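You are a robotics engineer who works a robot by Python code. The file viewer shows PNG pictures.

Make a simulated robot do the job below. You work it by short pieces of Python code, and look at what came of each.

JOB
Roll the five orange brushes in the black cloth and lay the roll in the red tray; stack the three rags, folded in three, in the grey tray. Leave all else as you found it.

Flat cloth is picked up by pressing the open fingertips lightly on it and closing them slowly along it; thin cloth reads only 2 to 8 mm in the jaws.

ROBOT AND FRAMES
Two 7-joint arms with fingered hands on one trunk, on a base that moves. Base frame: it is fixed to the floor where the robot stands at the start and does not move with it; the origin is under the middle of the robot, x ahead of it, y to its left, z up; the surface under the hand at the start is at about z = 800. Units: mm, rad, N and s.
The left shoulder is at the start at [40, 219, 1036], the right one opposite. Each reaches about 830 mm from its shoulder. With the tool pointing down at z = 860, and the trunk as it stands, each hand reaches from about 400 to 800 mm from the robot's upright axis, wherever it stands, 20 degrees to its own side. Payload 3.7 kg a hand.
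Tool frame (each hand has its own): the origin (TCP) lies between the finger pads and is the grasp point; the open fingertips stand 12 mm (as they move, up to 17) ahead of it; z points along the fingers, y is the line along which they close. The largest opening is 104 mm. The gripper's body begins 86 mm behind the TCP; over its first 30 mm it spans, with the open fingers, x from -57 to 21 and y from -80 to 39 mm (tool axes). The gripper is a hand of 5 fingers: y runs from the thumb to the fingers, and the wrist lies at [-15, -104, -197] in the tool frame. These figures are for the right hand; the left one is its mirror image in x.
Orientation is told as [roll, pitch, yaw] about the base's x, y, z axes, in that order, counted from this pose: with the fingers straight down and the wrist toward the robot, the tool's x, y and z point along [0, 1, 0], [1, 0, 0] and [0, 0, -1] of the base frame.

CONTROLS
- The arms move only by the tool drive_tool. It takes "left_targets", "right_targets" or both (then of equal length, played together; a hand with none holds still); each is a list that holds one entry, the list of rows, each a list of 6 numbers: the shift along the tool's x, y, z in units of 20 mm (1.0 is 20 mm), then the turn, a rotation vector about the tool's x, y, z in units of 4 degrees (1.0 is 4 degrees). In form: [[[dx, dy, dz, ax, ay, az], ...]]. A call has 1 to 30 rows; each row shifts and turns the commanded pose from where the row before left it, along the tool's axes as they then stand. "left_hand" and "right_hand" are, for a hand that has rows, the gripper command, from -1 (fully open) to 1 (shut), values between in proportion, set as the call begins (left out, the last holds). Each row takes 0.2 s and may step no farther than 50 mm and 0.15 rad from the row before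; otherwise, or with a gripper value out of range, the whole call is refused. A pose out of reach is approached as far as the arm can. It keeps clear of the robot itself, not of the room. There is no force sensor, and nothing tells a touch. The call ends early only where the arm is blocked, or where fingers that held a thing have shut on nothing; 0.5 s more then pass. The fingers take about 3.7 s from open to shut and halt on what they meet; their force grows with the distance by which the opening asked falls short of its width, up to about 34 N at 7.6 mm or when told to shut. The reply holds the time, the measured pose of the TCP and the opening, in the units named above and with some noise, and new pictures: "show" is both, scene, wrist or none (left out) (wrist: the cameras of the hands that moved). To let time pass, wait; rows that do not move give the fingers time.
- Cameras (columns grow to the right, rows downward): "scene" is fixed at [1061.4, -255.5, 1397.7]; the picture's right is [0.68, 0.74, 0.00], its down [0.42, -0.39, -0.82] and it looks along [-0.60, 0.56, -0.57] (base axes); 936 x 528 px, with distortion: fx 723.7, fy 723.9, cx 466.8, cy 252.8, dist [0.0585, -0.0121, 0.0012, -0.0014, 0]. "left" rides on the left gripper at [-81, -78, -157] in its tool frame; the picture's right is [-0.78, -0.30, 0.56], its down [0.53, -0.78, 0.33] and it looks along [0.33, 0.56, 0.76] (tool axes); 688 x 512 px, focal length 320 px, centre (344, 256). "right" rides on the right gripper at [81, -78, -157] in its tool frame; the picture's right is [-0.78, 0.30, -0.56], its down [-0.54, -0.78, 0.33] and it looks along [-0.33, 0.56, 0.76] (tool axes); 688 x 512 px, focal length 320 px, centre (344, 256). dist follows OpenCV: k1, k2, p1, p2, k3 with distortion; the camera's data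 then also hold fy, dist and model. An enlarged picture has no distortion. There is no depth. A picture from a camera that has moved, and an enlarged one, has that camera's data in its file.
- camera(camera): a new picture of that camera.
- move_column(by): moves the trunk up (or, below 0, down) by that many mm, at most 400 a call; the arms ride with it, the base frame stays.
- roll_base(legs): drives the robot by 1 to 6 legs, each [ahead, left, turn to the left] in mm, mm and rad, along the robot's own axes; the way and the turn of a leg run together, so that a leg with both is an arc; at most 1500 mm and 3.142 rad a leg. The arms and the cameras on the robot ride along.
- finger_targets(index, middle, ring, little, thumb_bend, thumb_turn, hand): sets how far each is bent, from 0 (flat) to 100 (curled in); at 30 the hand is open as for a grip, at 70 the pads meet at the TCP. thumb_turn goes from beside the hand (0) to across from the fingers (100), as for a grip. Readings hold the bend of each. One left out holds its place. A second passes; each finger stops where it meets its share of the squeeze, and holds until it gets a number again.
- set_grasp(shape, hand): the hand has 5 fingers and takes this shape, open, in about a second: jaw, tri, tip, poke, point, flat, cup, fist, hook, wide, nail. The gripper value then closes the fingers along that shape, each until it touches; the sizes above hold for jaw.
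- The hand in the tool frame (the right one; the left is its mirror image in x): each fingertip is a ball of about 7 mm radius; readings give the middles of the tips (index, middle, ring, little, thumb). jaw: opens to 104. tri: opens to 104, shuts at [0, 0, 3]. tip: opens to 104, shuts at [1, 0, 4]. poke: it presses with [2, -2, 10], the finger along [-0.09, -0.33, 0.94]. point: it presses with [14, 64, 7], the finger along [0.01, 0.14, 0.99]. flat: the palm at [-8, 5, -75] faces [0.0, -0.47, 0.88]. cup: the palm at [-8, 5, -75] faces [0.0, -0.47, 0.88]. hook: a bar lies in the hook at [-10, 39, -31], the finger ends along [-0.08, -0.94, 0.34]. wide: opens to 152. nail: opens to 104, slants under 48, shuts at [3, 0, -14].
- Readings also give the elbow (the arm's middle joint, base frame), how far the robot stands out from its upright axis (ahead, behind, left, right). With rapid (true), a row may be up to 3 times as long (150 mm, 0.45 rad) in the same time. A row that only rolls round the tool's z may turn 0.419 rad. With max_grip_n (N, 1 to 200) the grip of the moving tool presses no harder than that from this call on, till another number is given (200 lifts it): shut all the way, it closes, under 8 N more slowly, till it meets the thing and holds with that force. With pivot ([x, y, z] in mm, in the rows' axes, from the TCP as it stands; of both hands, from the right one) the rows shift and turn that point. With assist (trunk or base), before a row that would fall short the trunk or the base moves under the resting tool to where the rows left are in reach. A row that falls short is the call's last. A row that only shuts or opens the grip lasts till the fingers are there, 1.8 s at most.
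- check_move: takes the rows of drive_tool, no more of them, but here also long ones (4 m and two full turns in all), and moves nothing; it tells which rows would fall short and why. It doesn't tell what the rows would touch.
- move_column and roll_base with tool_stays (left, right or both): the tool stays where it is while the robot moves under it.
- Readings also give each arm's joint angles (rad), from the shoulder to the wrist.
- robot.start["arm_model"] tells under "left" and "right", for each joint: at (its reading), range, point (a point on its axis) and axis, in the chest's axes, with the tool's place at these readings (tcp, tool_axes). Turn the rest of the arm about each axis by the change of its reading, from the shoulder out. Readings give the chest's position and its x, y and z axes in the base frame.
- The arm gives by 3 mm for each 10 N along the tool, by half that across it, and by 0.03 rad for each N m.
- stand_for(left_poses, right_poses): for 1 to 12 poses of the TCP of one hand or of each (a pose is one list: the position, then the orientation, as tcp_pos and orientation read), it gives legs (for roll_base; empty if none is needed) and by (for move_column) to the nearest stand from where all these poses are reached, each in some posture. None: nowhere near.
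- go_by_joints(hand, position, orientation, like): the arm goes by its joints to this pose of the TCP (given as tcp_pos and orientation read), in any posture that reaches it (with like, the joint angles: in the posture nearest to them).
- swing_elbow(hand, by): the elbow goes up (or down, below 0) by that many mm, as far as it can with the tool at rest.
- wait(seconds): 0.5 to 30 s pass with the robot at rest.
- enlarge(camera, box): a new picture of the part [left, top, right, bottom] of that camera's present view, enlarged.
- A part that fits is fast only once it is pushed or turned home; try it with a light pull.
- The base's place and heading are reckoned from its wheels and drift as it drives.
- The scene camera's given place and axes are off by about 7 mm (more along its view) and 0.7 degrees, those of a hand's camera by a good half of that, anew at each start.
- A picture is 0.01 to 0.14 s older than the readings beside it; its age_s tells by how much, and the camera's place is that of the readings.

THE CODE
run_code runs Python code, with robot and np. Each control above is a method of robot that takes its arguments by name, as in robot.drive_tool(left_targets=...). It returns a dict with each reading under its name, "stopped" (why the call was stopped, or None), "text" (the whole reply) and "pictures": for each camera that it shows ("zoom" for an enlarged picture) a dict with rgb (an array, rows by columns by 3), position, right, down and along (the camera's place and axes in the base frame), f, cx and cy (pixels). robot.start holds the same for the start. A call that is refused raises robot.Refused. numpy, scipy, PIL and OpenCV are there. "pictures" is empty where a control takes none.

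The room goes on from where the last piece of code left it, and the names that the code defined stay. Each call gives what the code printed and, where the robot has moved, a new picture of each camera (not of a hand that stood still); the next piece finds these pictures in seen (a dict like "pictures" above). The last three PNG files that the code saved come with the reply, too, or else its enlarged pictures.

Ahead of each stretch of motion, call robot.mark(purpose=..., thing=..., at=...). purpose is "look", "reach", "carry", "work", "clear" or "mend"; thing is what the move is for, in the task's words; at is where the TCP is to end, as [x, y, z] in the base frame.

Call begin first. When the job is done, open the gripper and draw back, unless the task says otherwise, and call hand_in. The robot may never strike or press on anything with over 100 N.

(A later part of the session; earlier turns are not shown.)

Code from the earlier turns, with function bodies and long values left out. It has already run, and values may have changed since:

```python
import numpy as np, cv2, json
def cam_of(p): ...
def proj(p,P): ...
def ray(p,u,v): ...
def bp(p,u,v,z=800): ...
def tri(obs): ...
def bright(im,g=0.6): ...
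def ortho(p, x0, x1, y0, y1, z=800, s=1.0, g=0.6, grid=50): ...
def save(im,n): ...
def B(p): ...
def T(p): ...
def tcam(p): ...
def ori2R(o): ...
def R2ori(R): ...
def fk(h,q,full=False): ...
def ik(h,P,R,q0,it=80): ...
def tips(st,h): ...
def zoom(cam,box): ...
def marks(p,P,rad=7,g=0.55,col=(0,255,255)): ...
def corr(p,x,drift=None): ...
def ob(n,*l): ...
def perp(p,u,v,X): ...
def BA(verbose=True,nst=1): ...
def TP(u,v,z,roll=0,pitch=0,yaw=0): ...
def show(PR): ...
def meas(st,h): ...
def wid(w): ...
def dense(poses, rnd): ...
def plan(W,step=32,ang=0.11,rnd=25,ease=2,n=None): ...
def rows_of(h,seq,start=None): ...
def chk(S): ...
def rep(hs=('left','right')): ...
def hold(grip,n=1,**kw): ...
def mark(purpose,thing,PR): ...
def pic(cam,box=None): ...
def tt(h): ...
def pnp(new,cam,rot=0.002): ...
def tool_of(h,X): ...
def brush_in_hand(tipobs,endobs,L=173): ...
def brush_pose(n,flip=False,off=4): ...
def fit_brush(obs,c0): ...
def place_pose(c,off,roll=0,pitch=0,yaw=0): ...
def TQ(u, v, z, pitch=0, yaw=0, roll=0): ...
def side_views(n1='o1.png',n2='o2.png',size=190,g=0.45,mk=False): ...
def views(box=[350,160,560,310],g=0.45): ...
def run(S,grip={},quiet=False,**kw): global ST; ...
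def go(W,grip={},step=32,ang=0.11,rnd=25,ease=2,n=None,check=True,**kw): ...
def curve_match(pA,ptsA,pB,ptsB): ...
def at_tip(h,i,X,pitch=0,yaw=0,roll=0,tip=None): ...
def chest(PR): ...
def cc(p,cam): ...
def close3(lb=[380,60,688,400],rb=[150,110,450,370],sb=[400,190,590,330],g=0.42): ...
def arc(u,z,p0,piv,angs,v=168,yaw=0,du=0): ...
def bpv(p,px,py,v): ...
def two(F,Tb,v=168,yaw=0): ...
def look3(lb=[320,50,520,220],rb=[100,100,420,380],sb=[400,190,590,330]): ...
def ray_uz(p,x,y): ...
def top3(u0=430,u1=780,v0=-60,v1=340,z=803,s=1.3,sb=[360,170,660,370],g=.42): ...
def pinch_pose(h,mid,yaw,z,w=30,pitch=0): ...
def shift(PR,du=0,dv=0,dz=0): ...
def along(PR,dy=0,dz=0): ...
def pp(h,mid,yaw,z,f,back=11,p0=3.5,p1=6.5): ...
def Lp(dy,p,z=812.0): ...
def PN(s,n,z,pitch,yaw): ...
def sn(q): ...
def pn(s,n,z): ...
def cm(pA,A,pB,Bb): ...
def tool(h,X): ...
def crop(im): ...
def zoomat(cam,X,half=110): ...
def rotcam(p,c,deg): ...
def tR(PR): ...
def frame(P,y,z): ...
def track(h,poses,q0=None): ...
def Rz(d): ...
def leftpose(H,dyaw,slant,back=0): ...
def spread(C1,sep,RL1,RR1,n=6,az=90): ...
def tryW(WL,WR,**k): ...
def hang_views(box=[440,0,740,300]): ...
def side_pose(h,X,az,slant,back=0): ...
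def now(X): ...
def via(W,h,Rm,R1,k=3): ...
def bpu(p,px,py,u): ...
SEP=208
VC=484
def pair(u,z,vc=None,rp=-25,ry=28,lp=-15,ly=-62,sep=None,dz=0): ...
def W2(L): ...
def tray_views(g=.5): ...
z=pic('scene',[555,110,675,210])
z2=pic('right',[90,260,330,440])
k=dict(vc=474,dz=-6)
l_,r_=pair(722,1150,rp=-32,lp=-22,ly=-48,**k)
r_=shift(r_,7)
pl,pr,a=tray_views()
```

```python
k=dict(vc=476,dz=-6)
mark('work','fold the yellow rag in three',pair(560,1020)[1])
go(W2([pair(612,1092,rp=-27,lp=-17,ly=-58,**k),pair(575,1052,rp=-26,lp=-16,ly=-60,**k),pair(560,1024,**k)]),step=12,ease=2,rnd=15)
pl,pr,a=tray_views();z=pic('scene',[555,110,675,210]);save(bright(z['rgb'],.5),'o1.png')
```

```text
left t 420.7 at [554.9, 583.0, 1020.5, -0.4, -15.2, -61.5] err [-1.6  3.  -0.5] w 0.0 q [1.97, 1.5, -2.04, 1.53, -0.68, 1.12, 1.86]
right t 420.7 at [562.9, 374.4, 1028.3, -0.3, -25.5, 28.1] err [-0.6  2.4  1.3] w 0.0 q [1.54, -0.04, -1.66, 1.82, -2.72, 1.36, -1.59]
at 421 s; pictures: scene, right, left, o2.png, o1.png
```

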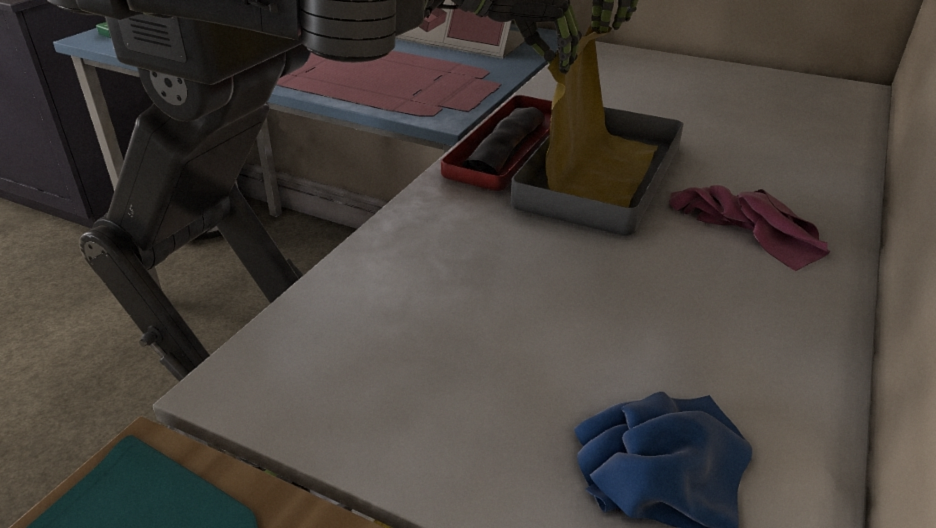

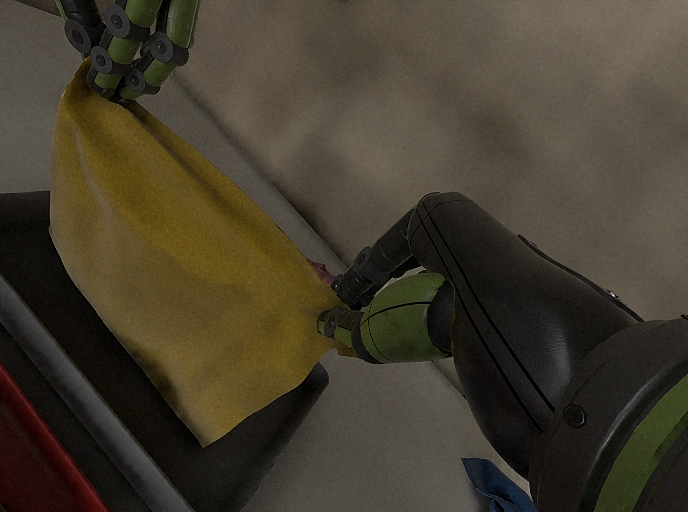

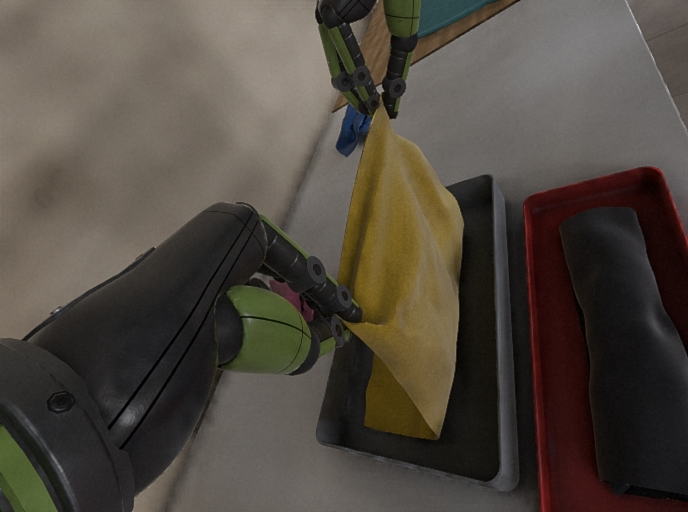

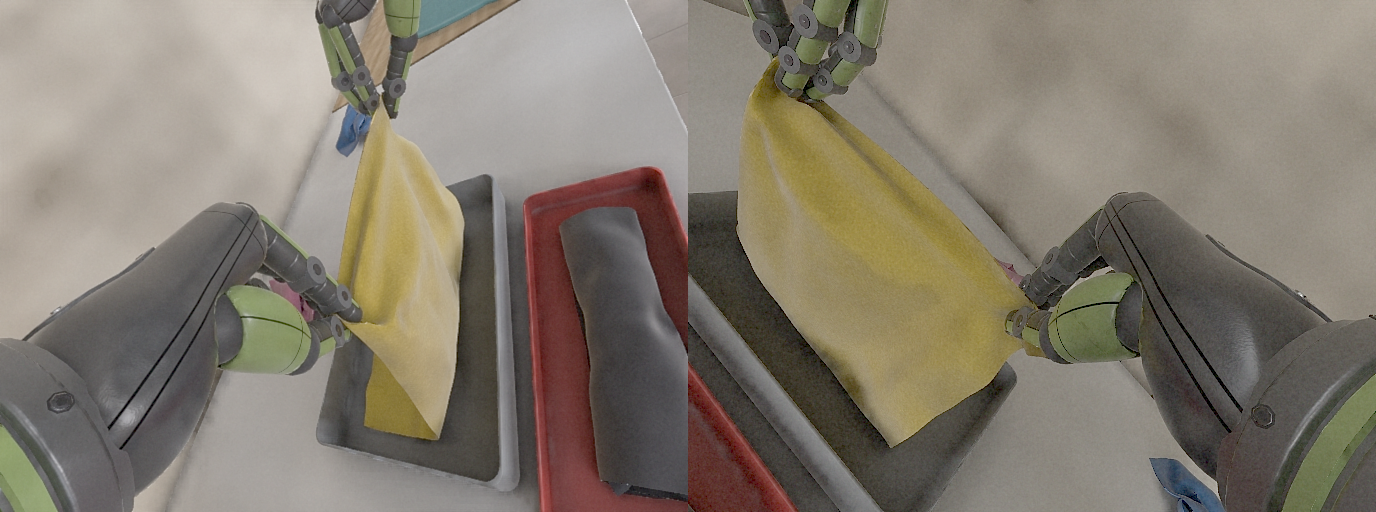

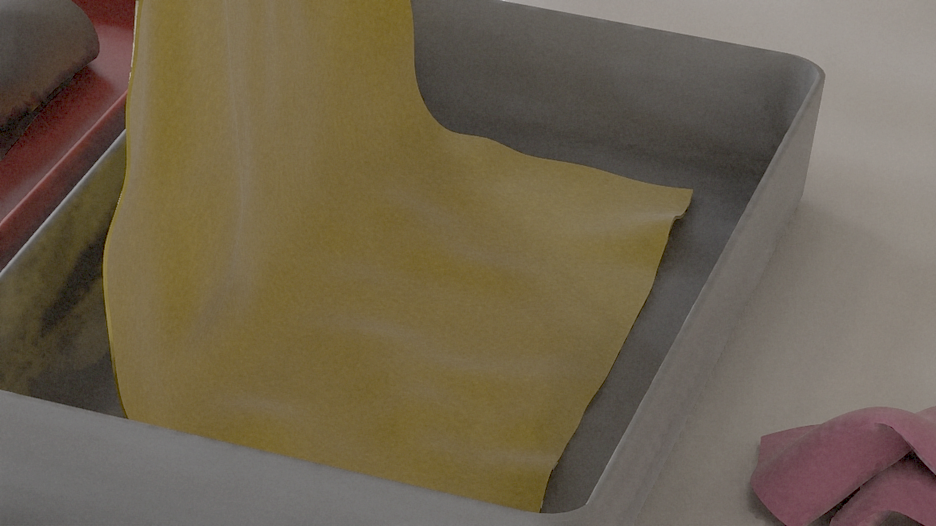

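```python
print('edge',[bp(z,x,y,807).round().tolist() for x,y in((692,190),(655,275),(605,380),(555,468),(541,510))],tri([(z,692,190),(pl,364,426)]))
print('bend left',[bpv(z,x,y,612).round().tolist() for x,y in((414,40),(422,100),(448,130),(490,138))])
print('bend right',[bpv(z,x,y,348).round().tolist() for x,y in((128,150),(105,260),(112,360),(128,418))])
print('near silhouette',[bp(pl,x,y,815).round().tolist() for x,y in((438,438),(452,380),(459,310),(463,240))],[bp(pr,x,y,815).round().tolist() for x,y in((50,235),(100,318),(160,390),(202,447))])
```

```text
edge [[675.0, 626.0, 807.0], [681.0, 557.0, 807.0], [687.0, 478.0, 807.0], [689.0, 417.0, 807.0], [692.0, 390.0, 807.0]] (array([677.32864776, 620.13893949, 810.66032254]), [1.3, 1.3])
bend left [[574.0, 612.0, 847.0], [580.0, 612.0, 826.0], [590.0, 612.0, 817.0], [606.0, 612.0, 817.0]]
bend right [[568.0, 348.0, 915.0], [563.0, 348.0, 879.0], [568.0, 348.0, 846.0], [574.0, 348.0, 828.0]]
near silhouette [[585.0, 617.0, 815.0], [575.0, 561.0, 815.0], [573.0, 481.0, 815.0], [574.0, 380.0, 815.0]] [[582.0, 626.0, 815.0], [570.0, 520.0, 815.0], [572.0, 430.0, 815.0], [570.0, 365.0, 815.0]]
at 421 s; pictures: none, as the robot has not moved
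```

```python
def pair(u,z,vc=None,rp=-25,ry=28,lp=-15,ly=-62,sep=None,dz=0,du=3.5):
    vc=VC if vc is None else vc;sep=SEP if sep is None else sep
    return TP(u-du,vc+sep/2,z+dz/2,0,lp,ly),TP(u+du,vc-sep/2,z-dz/2,0,rp,ry)
k=dict(vc=477,dz=-6,du=6.5)
go(W2([pair(563,1006,**k),pair(600,978,rp=-22,lp=-13,**k),pair(672,910,rp=-15,lp=-10,ly=-60,**k)]),step=12,ease=2,rnd=10)
pl,pr,a=tray_views();z=pic('scene',[545,100,685,215]);save(bright(z['rgb'],.5),'o1.png')
```

```text
left t 424.9 at [664.1, 583.9, 905.6, -0.4, -10.5, -59.9] err [-1.4  2.9 -1.4] w 0.0 q [1.6, 1.03, -2.09, 0.98, -0.34, 1.01, 1.53]
right t 424.9 at [676.5, 376.5, 913.7, -0.3, -15.1, 28.1] err [-2.   3.5  0.7] w 0.0 q [1.37, -0.11, -1.7, 1.22, -2.59, 0.91, -1.9]
at 425 s; pictures: scene, right, left, o2.png, o1.png
```

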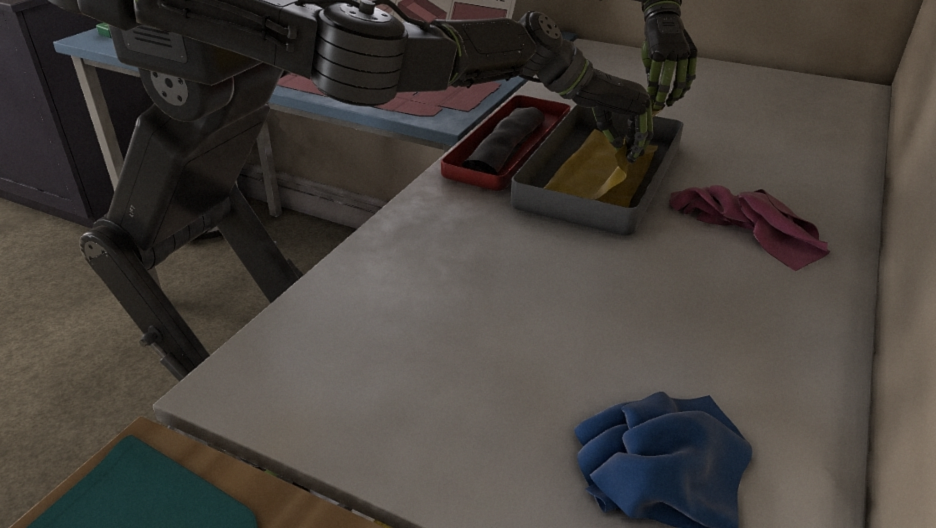

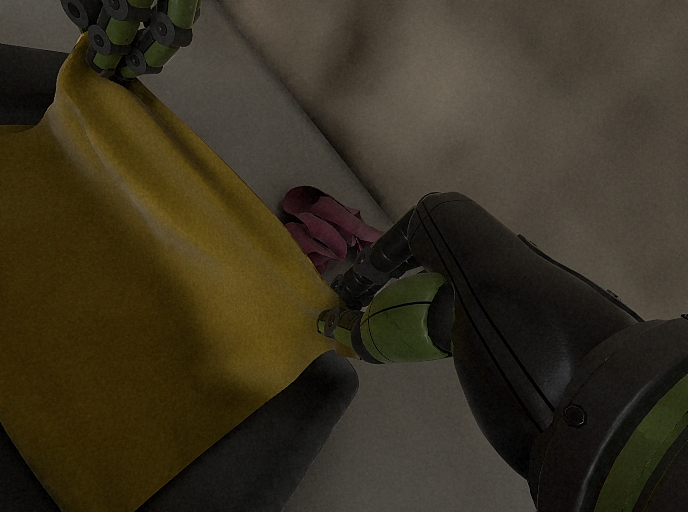

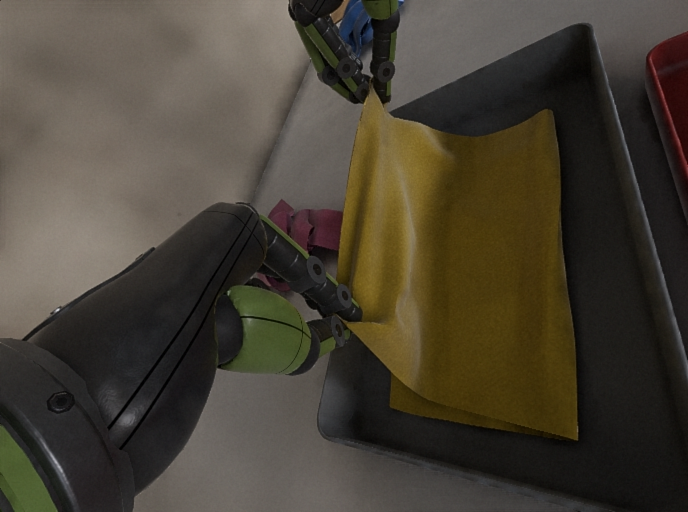

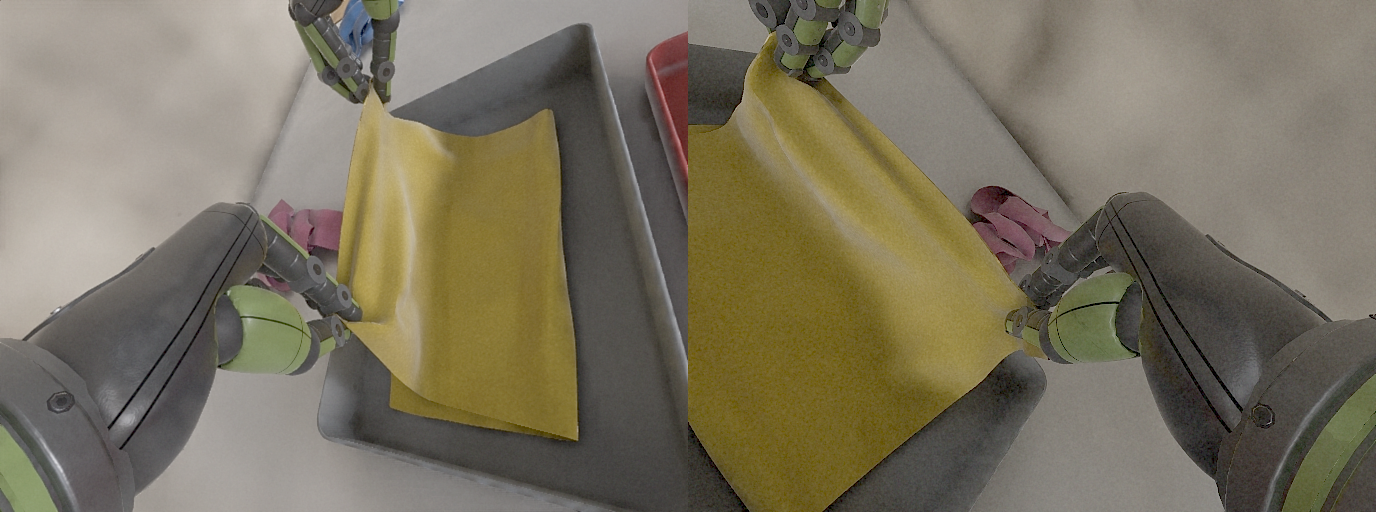

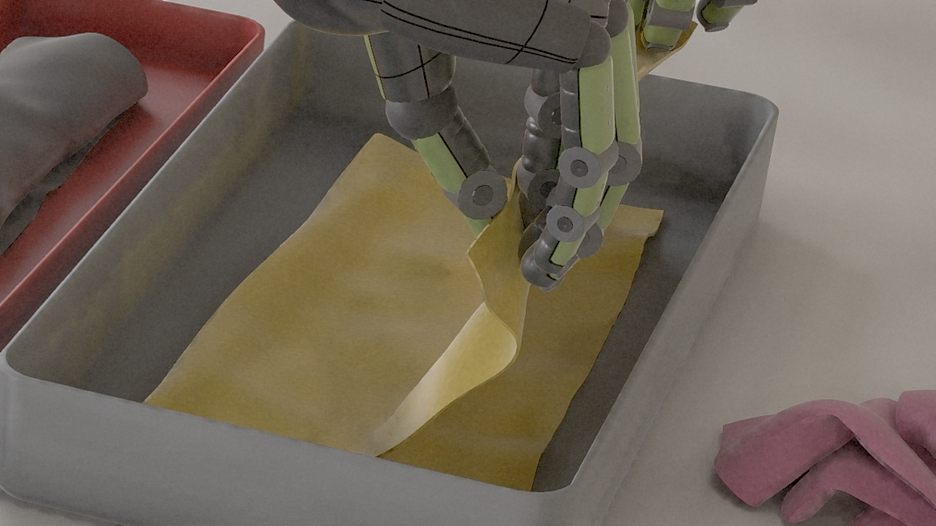

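```python
print('fold1',[bp(pl,x,y,811).round().tolist() for x,y in((578,440),(572,330),(562,230),(553,110))],tri([(pl,578,440),(z,378,133)]))
print('left side edge',[bp(pl,x,y,zz).round().tolist() for x,y,zz in((578,440,810),(500,423,810),(460,412,812),(425,399,820),(390,408,808))])
print('right side edge',[bp(pl,x,y,zz).round().tolist() for x,y,zz in((553,110,811),(510,127,811),(475,137,813),(440,128,835))])
print('right edge in scene',[bpv(z,x,y,352).round().tolist() for x,y in((378,456),(450,400),(515,360),(485,295),(468,252))])
```

```text
fold1 [[561.0, 618.0, 811.0], [559.0, 557.0, 811.0], [560.0, 483.0, 811.0], [559.0, 355.0, 811.0]] (array([558.95760333, 617.81654819, 818.49158373]), [1.5, 1.5])
left side edge [[561.0, 618.0, 810.0], [601.0, 617.0, 810.0], [625.0, 615.0, 812.0], [647.0, 612.0, 820.0], [680.0, 621.0, 808.0]]
right side edge [[559.0, 355.0, 811.0], [594.0, 359.0, 811.0], [626.0, 358.0, 813.0], [654.0, 354.0, 835.0]]
right edge in scene [[647.0, 352.0, 828.0], [669.0, 352.0, 855.0], [689.0, 352.0, 875.0], [676.0, 352.0, 896.0], [669.0, 352.0, 909.0]]
at 425 s; pictures: none, as the robot has not moved
```

```python
k=dict(vc=477,du=9,rp=-17,lp=-11,ly=-60)
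go(W2([pair(672,972,dz=-11,**k)]),step=12,ease=2)
pl,pr,a=tray_views();z=pic('scene',[545,100,685,215]);save(np.hstack([bright(z['rgb'],.5)[:512],ortho(pl,500,756,300,660,z=811,s=2,g=.55,grid=20)]),'o1.png')
```

```text
left t 427.0 at [662.3, 583.5, 965.4, -0.3, -11.4, -60.0] err [-0.7  2.5 -1.1] w 0.0 q [1.75, 1.09, -2.1, 1.06, -0.42, 1.06, 1.65]
right t 427.0 at [679.8, 376.7, 977.4, -0.3, -17.3, 28.3] err [-1.2  3.7 -0.1] w 0.0 q [1.48, -0.09, -1.65, 1.3, -2.52, 0.97, -1.92]
at 427 s; pictures: scene, right, left, o2.png, o1.png
```

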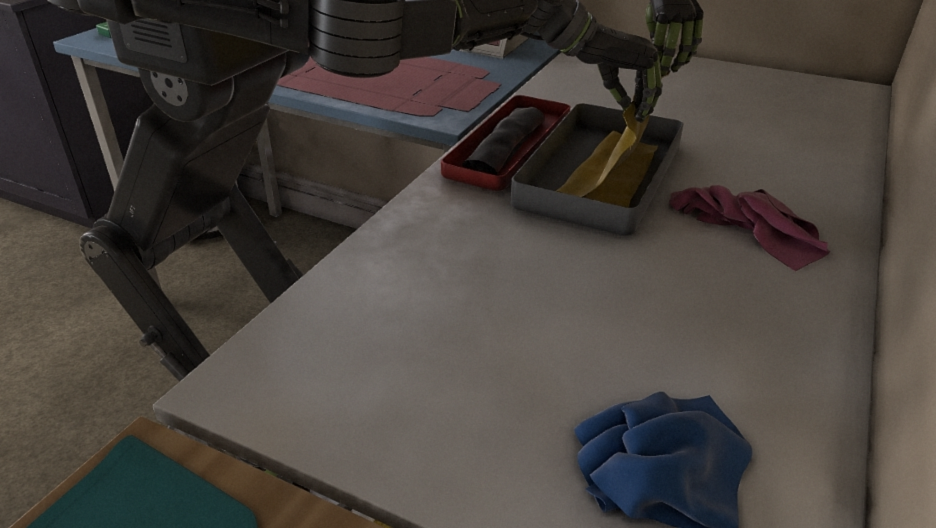

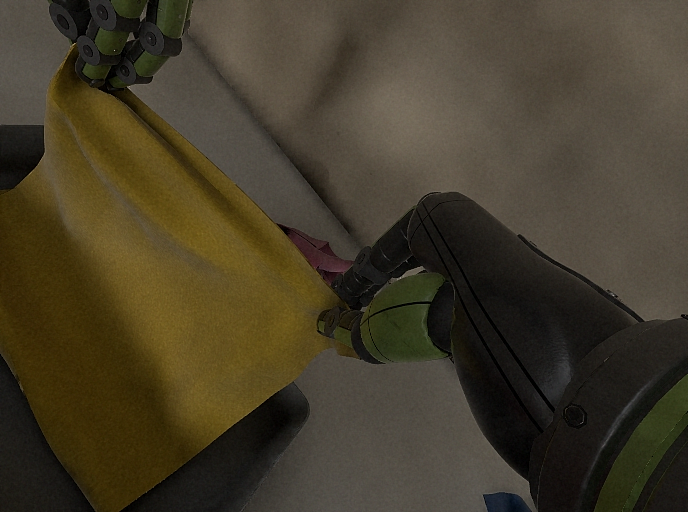

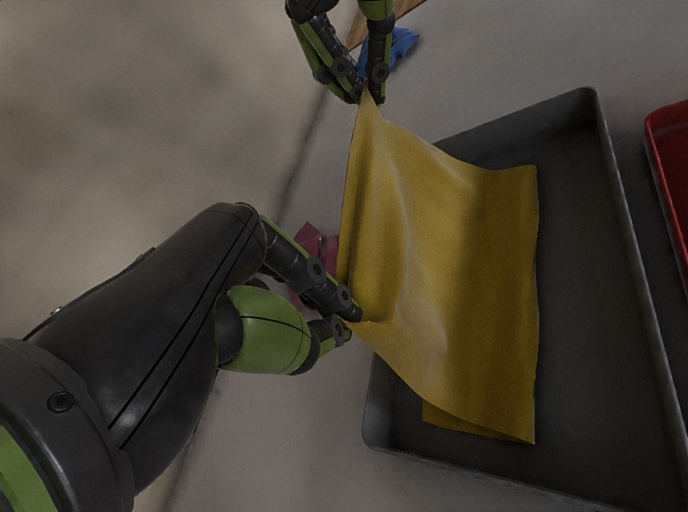

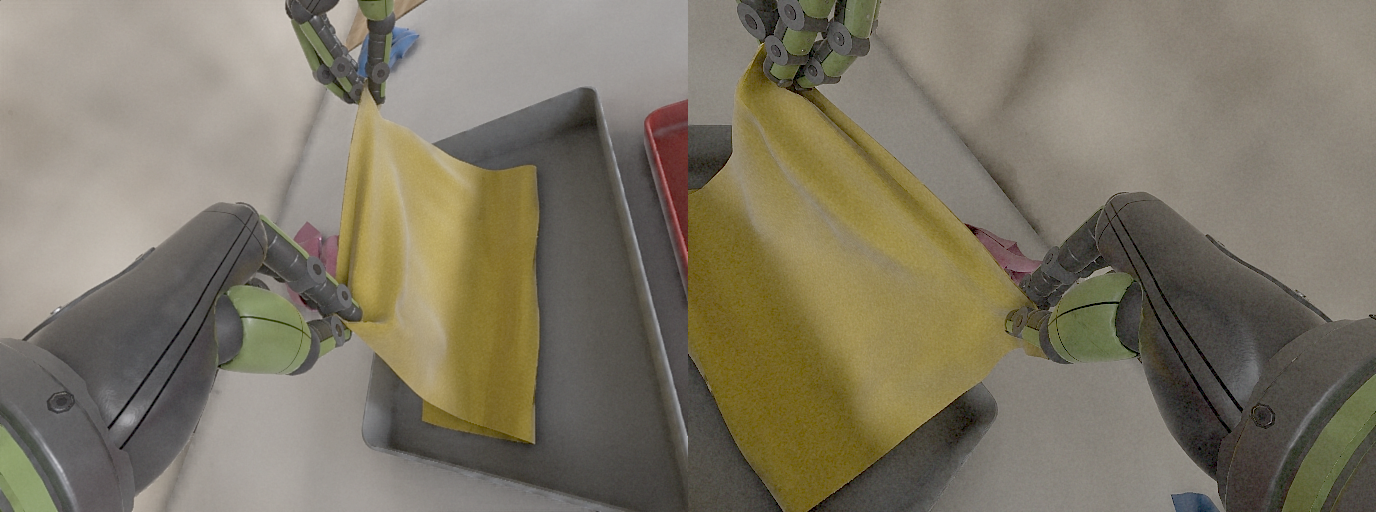

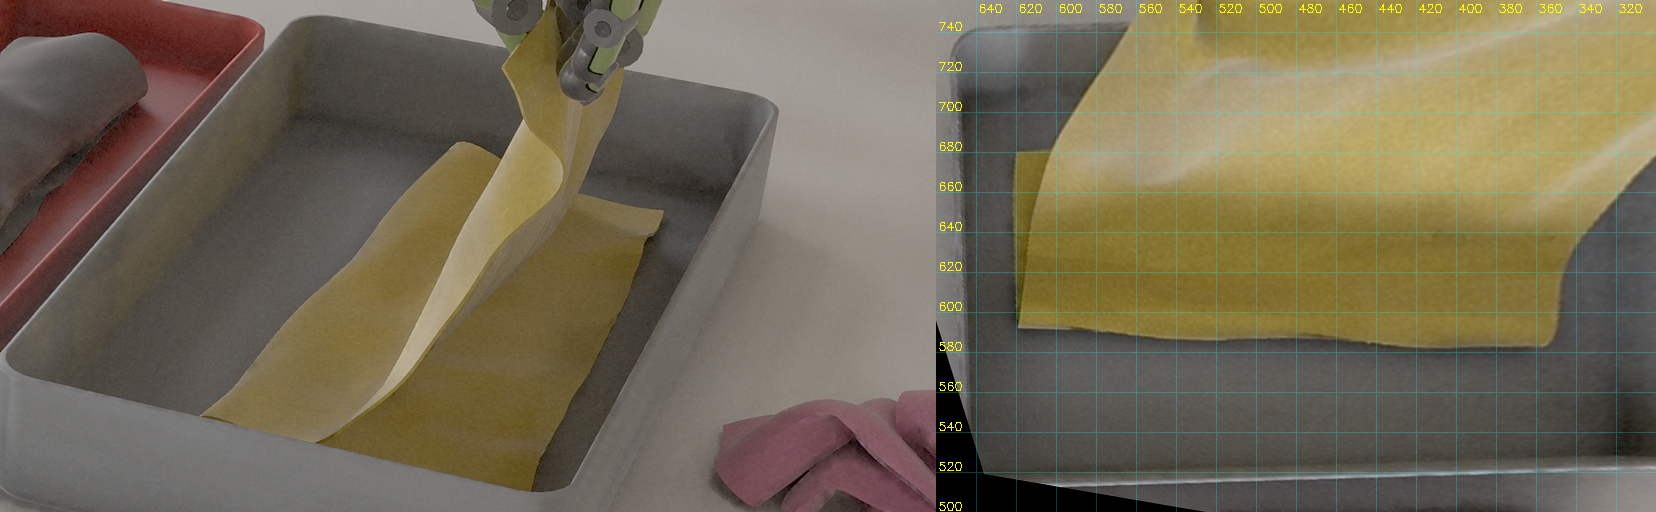

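```python
k=dict(vc=477,du=9.5,dz=-13,sep=206.5)
mark('mend','fold the yellow rag in three',pair(686,924,**k)[1])
go(W2([pair(620,1020,rp=-22,lp=-13,**k),pair(574,1036,**k)]),step=16,ease=2,rnd=15)
go(W2([pair(575,1020,**k),pair(613,992,rp=-22,lp=-13,**k),pair(680,922,rp=-15,lp=-11,ly=-57,**k)]),step=12,ease=2,rnd=10)
pl,pr,a=tray_views();z=pic('scene',[545,100,685,215]);save(np.hstack([bright(z['rgb'],.5)[:512],ortho(pl,500,756,300,660,z=811,s=2,g=.55,grid=20)]),'o1.png')
```

```text
left t 429.6 at [563.3, 583.6, 1028.6, -0.1, -15.3, -61.6] err [-1.2  3.4 -0.9] w 0.0 q [2.02, 1.47, -2.08, 1.5, -0.66, 1.13, 1.86]
right t 429.6 at [582.9, 376.1, 1042.6, -0.5, -25.1, 28.0] err [-0.6  2.4  0.1] w 0.0 q [1.54, -0.03, -1.61, 1.76, -2.68, 1.32, -1.67]
left t 433.7 at [669.6, 582.4, 914.3, -0.2, -11.3, -57.0] err [-0.9  2.2 -1.2] w 0.0 q [1.6, 1.06, -2.05, 1.02, -0.38, 0.96, 1.59]
right t 433.7 at [688.0, 376.9, 929.8, -0.4, -15.3, 28.3] err [-1.5  3.2  1.3] w 0.0 q [1.42, -0.12, -1.72, 1.18, -2.52, 0.89, -1.93]
at 434 s; pictures: scene, right, left, o2.png, o1.png
```

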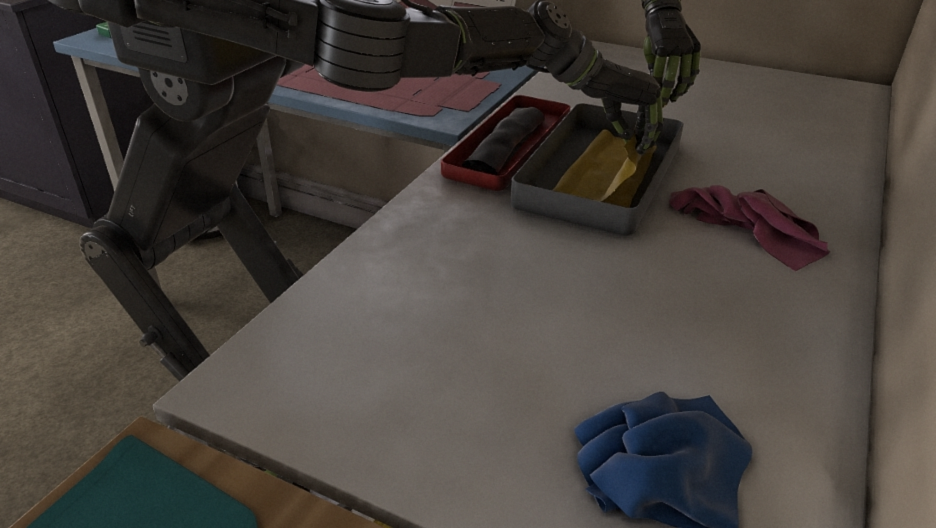

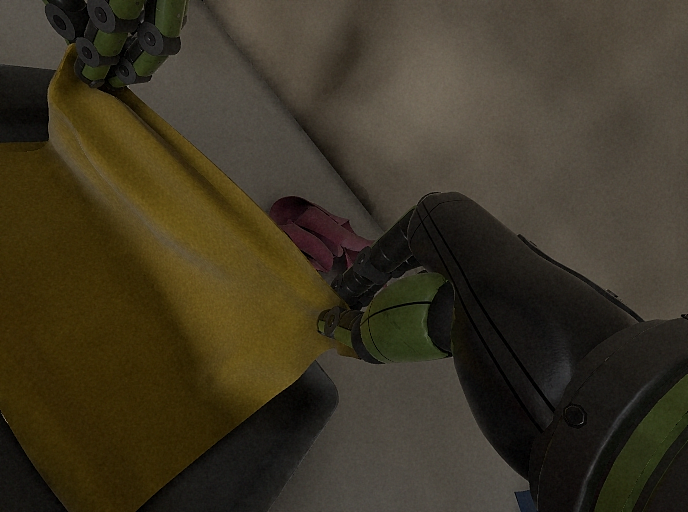

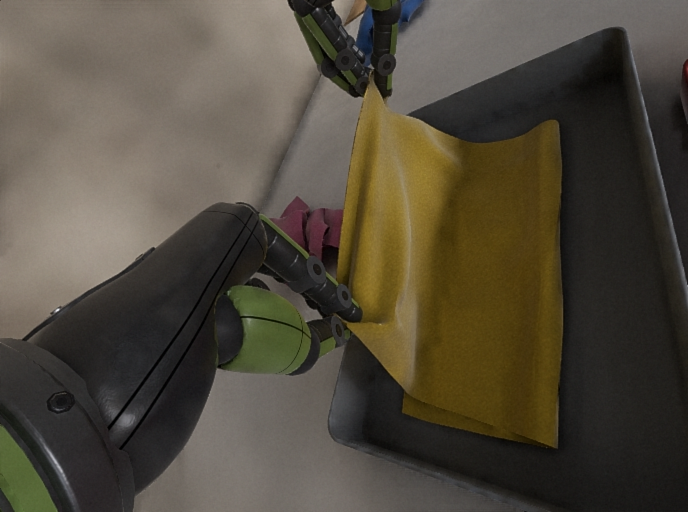

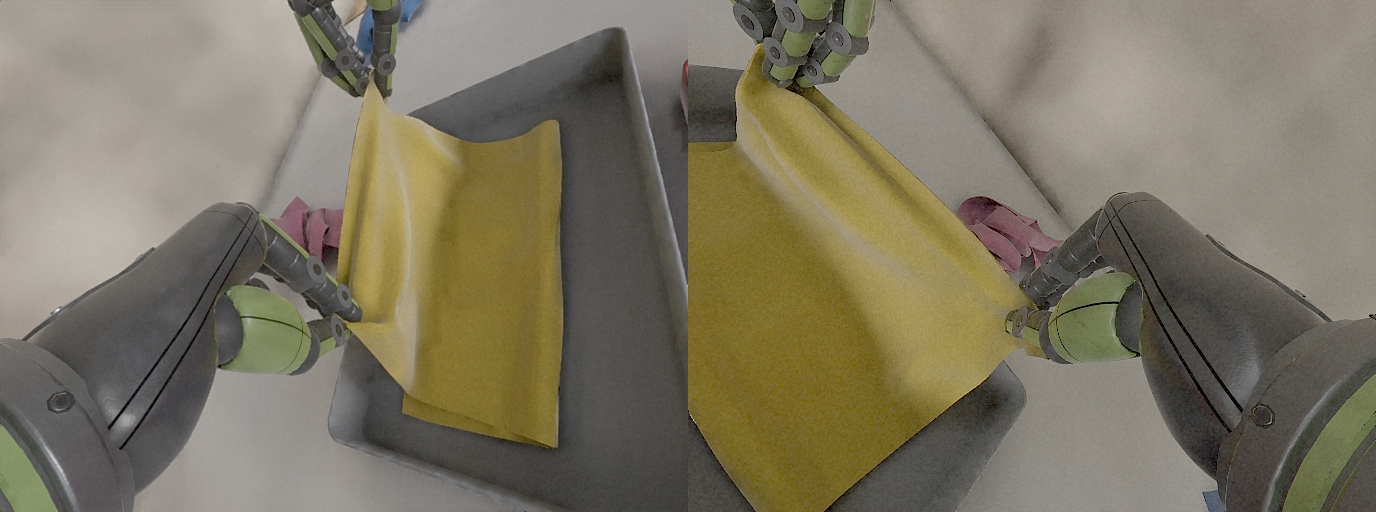

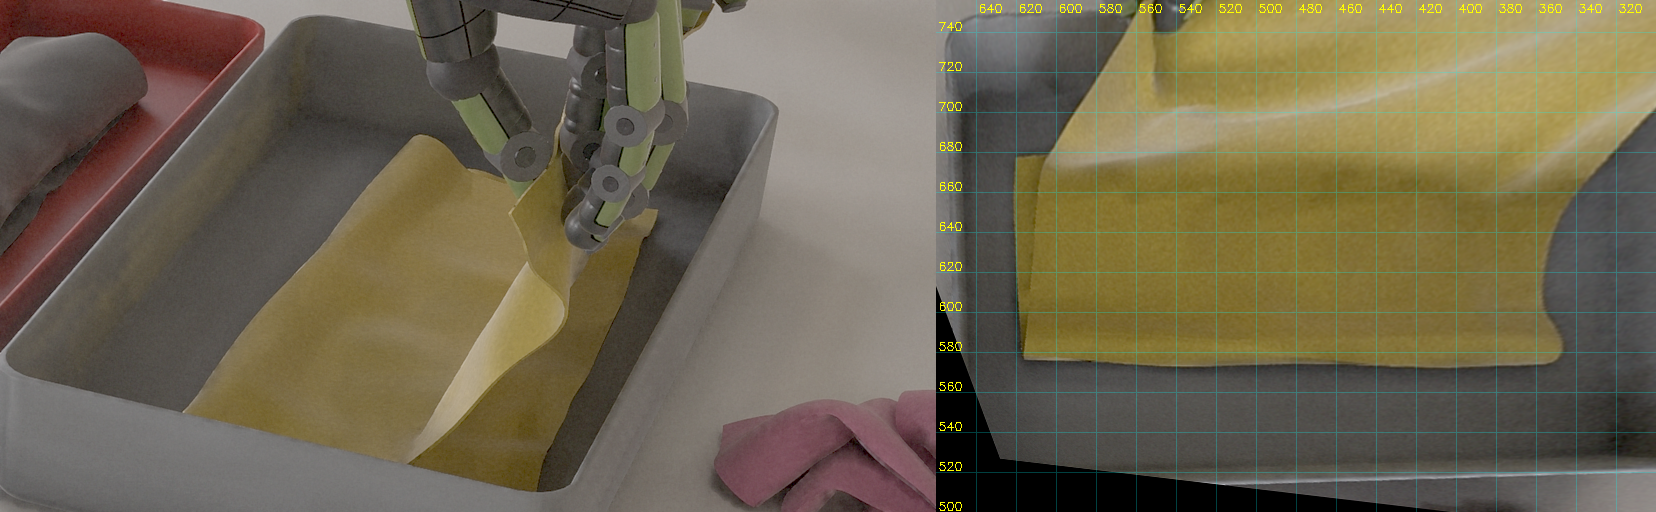

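```python
def pk(u,z,du,dz,rp,lp): return pair(u,z,vc=477,du=du,dz=dz,sep=206.5,rp=rp,lp=lp,ly=-58,ry=26)
mark('work','fold the yellow rag in three',pk(612,834,0,0,-12,-8)[1])
go(W2([pk(678,914,8,-13,-15,-11),pk(648,882,5,-10,-14,-10),pk(622,850,2,-5,-13,-9),pk(612,835,1,-2,-12,-8)]),step=10,ease=2,rnd=10)
pl,pr,a=tray_views();z=pic('scene',[530,100,685,215]);save(np.hstack([bright(z['rgb'],.5)[:512],ortho(pl,500,756,300,660,z=815,s=2,g=.55,grid=20)]),'o1.png')
```

```text
left t 437.2 at [610.2, 582.3, 832.6, -0.3, -8.3, -57.9] err [-0.8  2.1 -1.4] w 0.0 q [1.48, 1.14, -2.11, 1.19, -0.34, 0.8, 1.45]
right t 437.2 at [612.5, 375.9, 837.9, -0.1, -12.3, 26.0] err [-0.5  2.1  1.9] w 0.0 q [1.14, -0.11, -1.69, 1.31, -2.81, 1.05, -1.82]
at 437 s; pictures: scene, right, left, o2.png, o1.png
```

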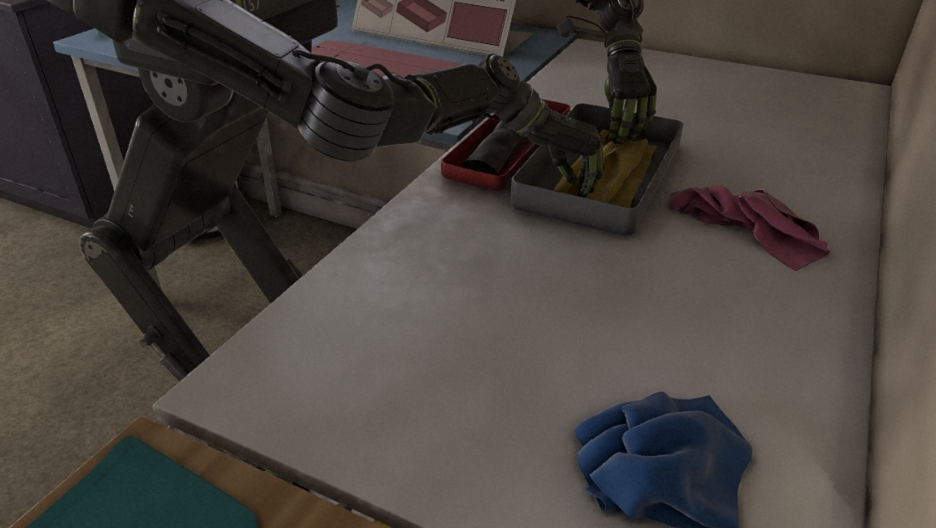

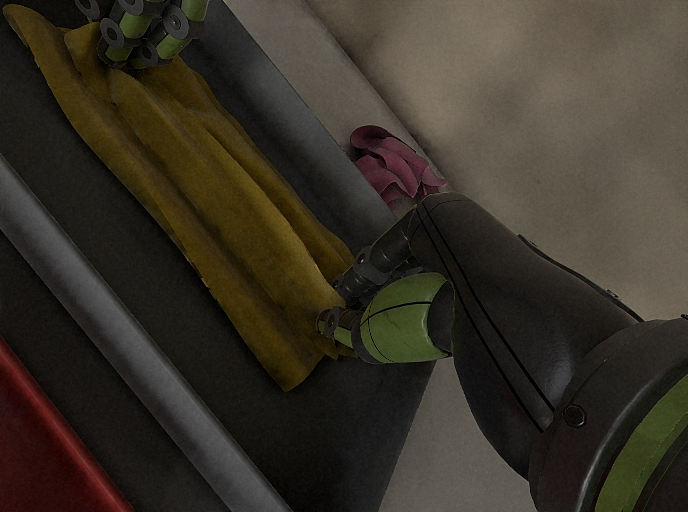

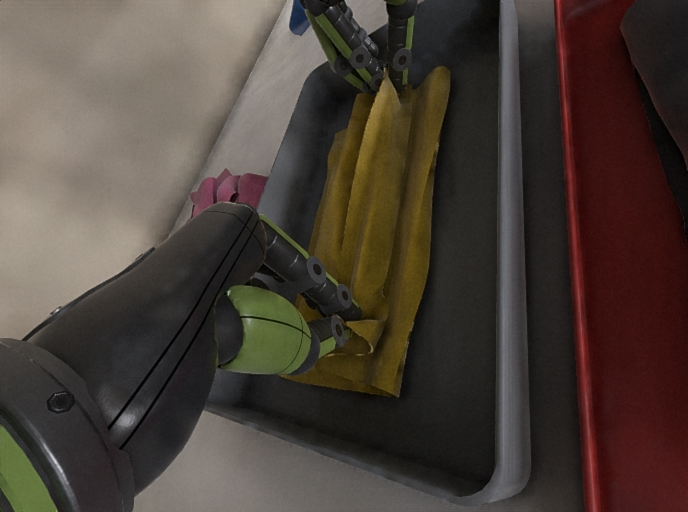

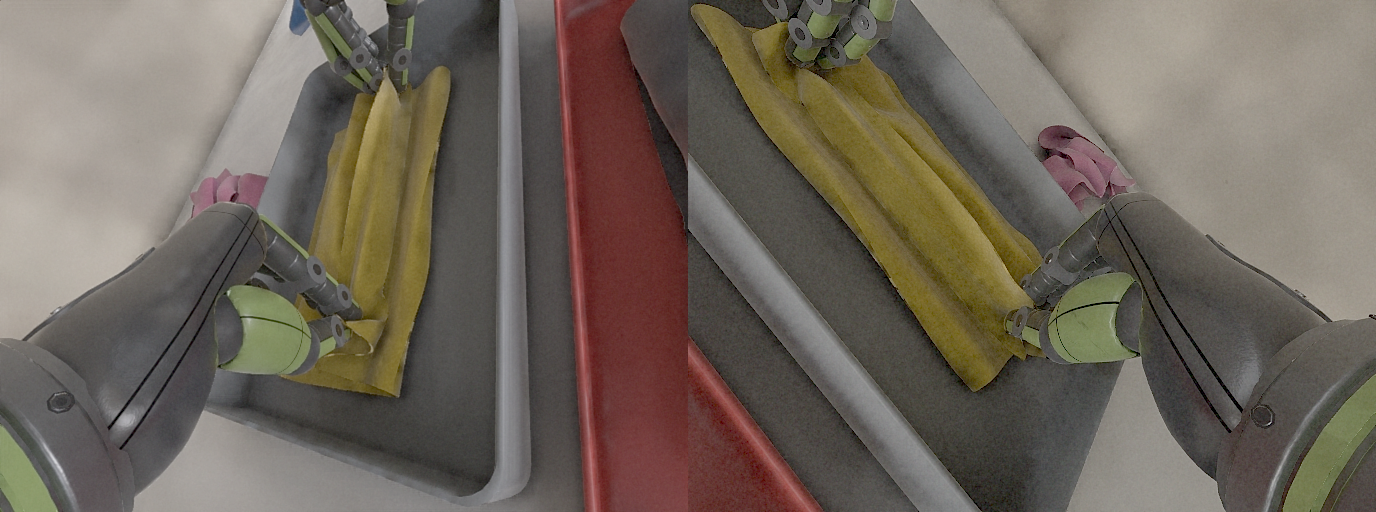

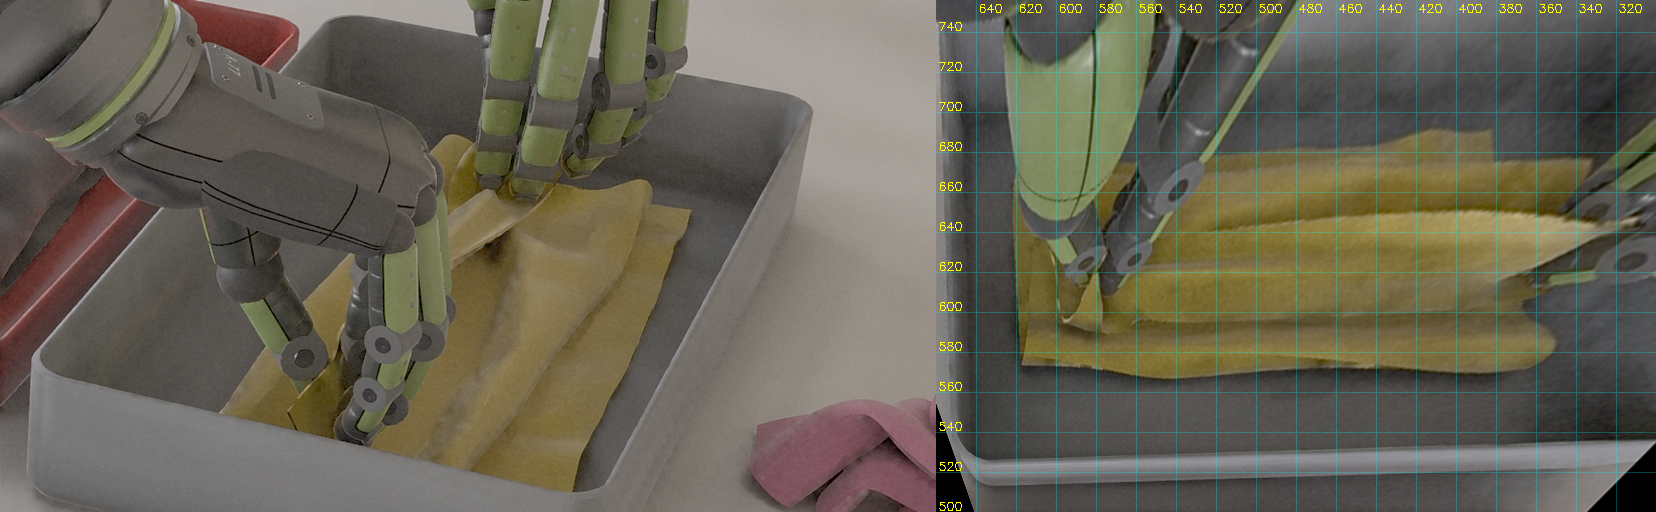

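```python
def pq(u,z,rp=-26,lp=-25,vc=477,sep=206.5,du=1,ry=16,ly=-58): return TQ(u-du,vc+sep/2,z,lp,ly),TQ(u+du,vc-sep/2,z,rp,ry)
go(W2([pq(598,846,-20,-14,ry=21),pq(580,843)]),step=9,ang=.07,ease=1,rnd=10)
pl,pr,a=tray_views();z=pic('scene',[530,100,685,215]);save(np.hstack([bright(z['rgb'],.5)[:512],ortho(pl,500,756,300,660,z=818,s=2,g=.55,grid=20)]),'o1.png')
```

```text
left t 439.2 at [577.8, 582.5, 841.4, 21.4, -13.1, -60.4] err [-1.2  2.3 -1.6] w 0.0 q [1.36, 1.44, -1.98, 1.62, -0.23, 0.38, 1.0]
right t 439.2 at [580.9, 376.1, 844.5, -7.8, -25.3, 17.8] err [-0.1  2.4  1.5] w 0.0 q [1.33, -0.32, -2.09, 1.38, -2.86, 1.39, -1.27]
at 439 s; pictures: scene, right, left, o2.png, o1.png
```

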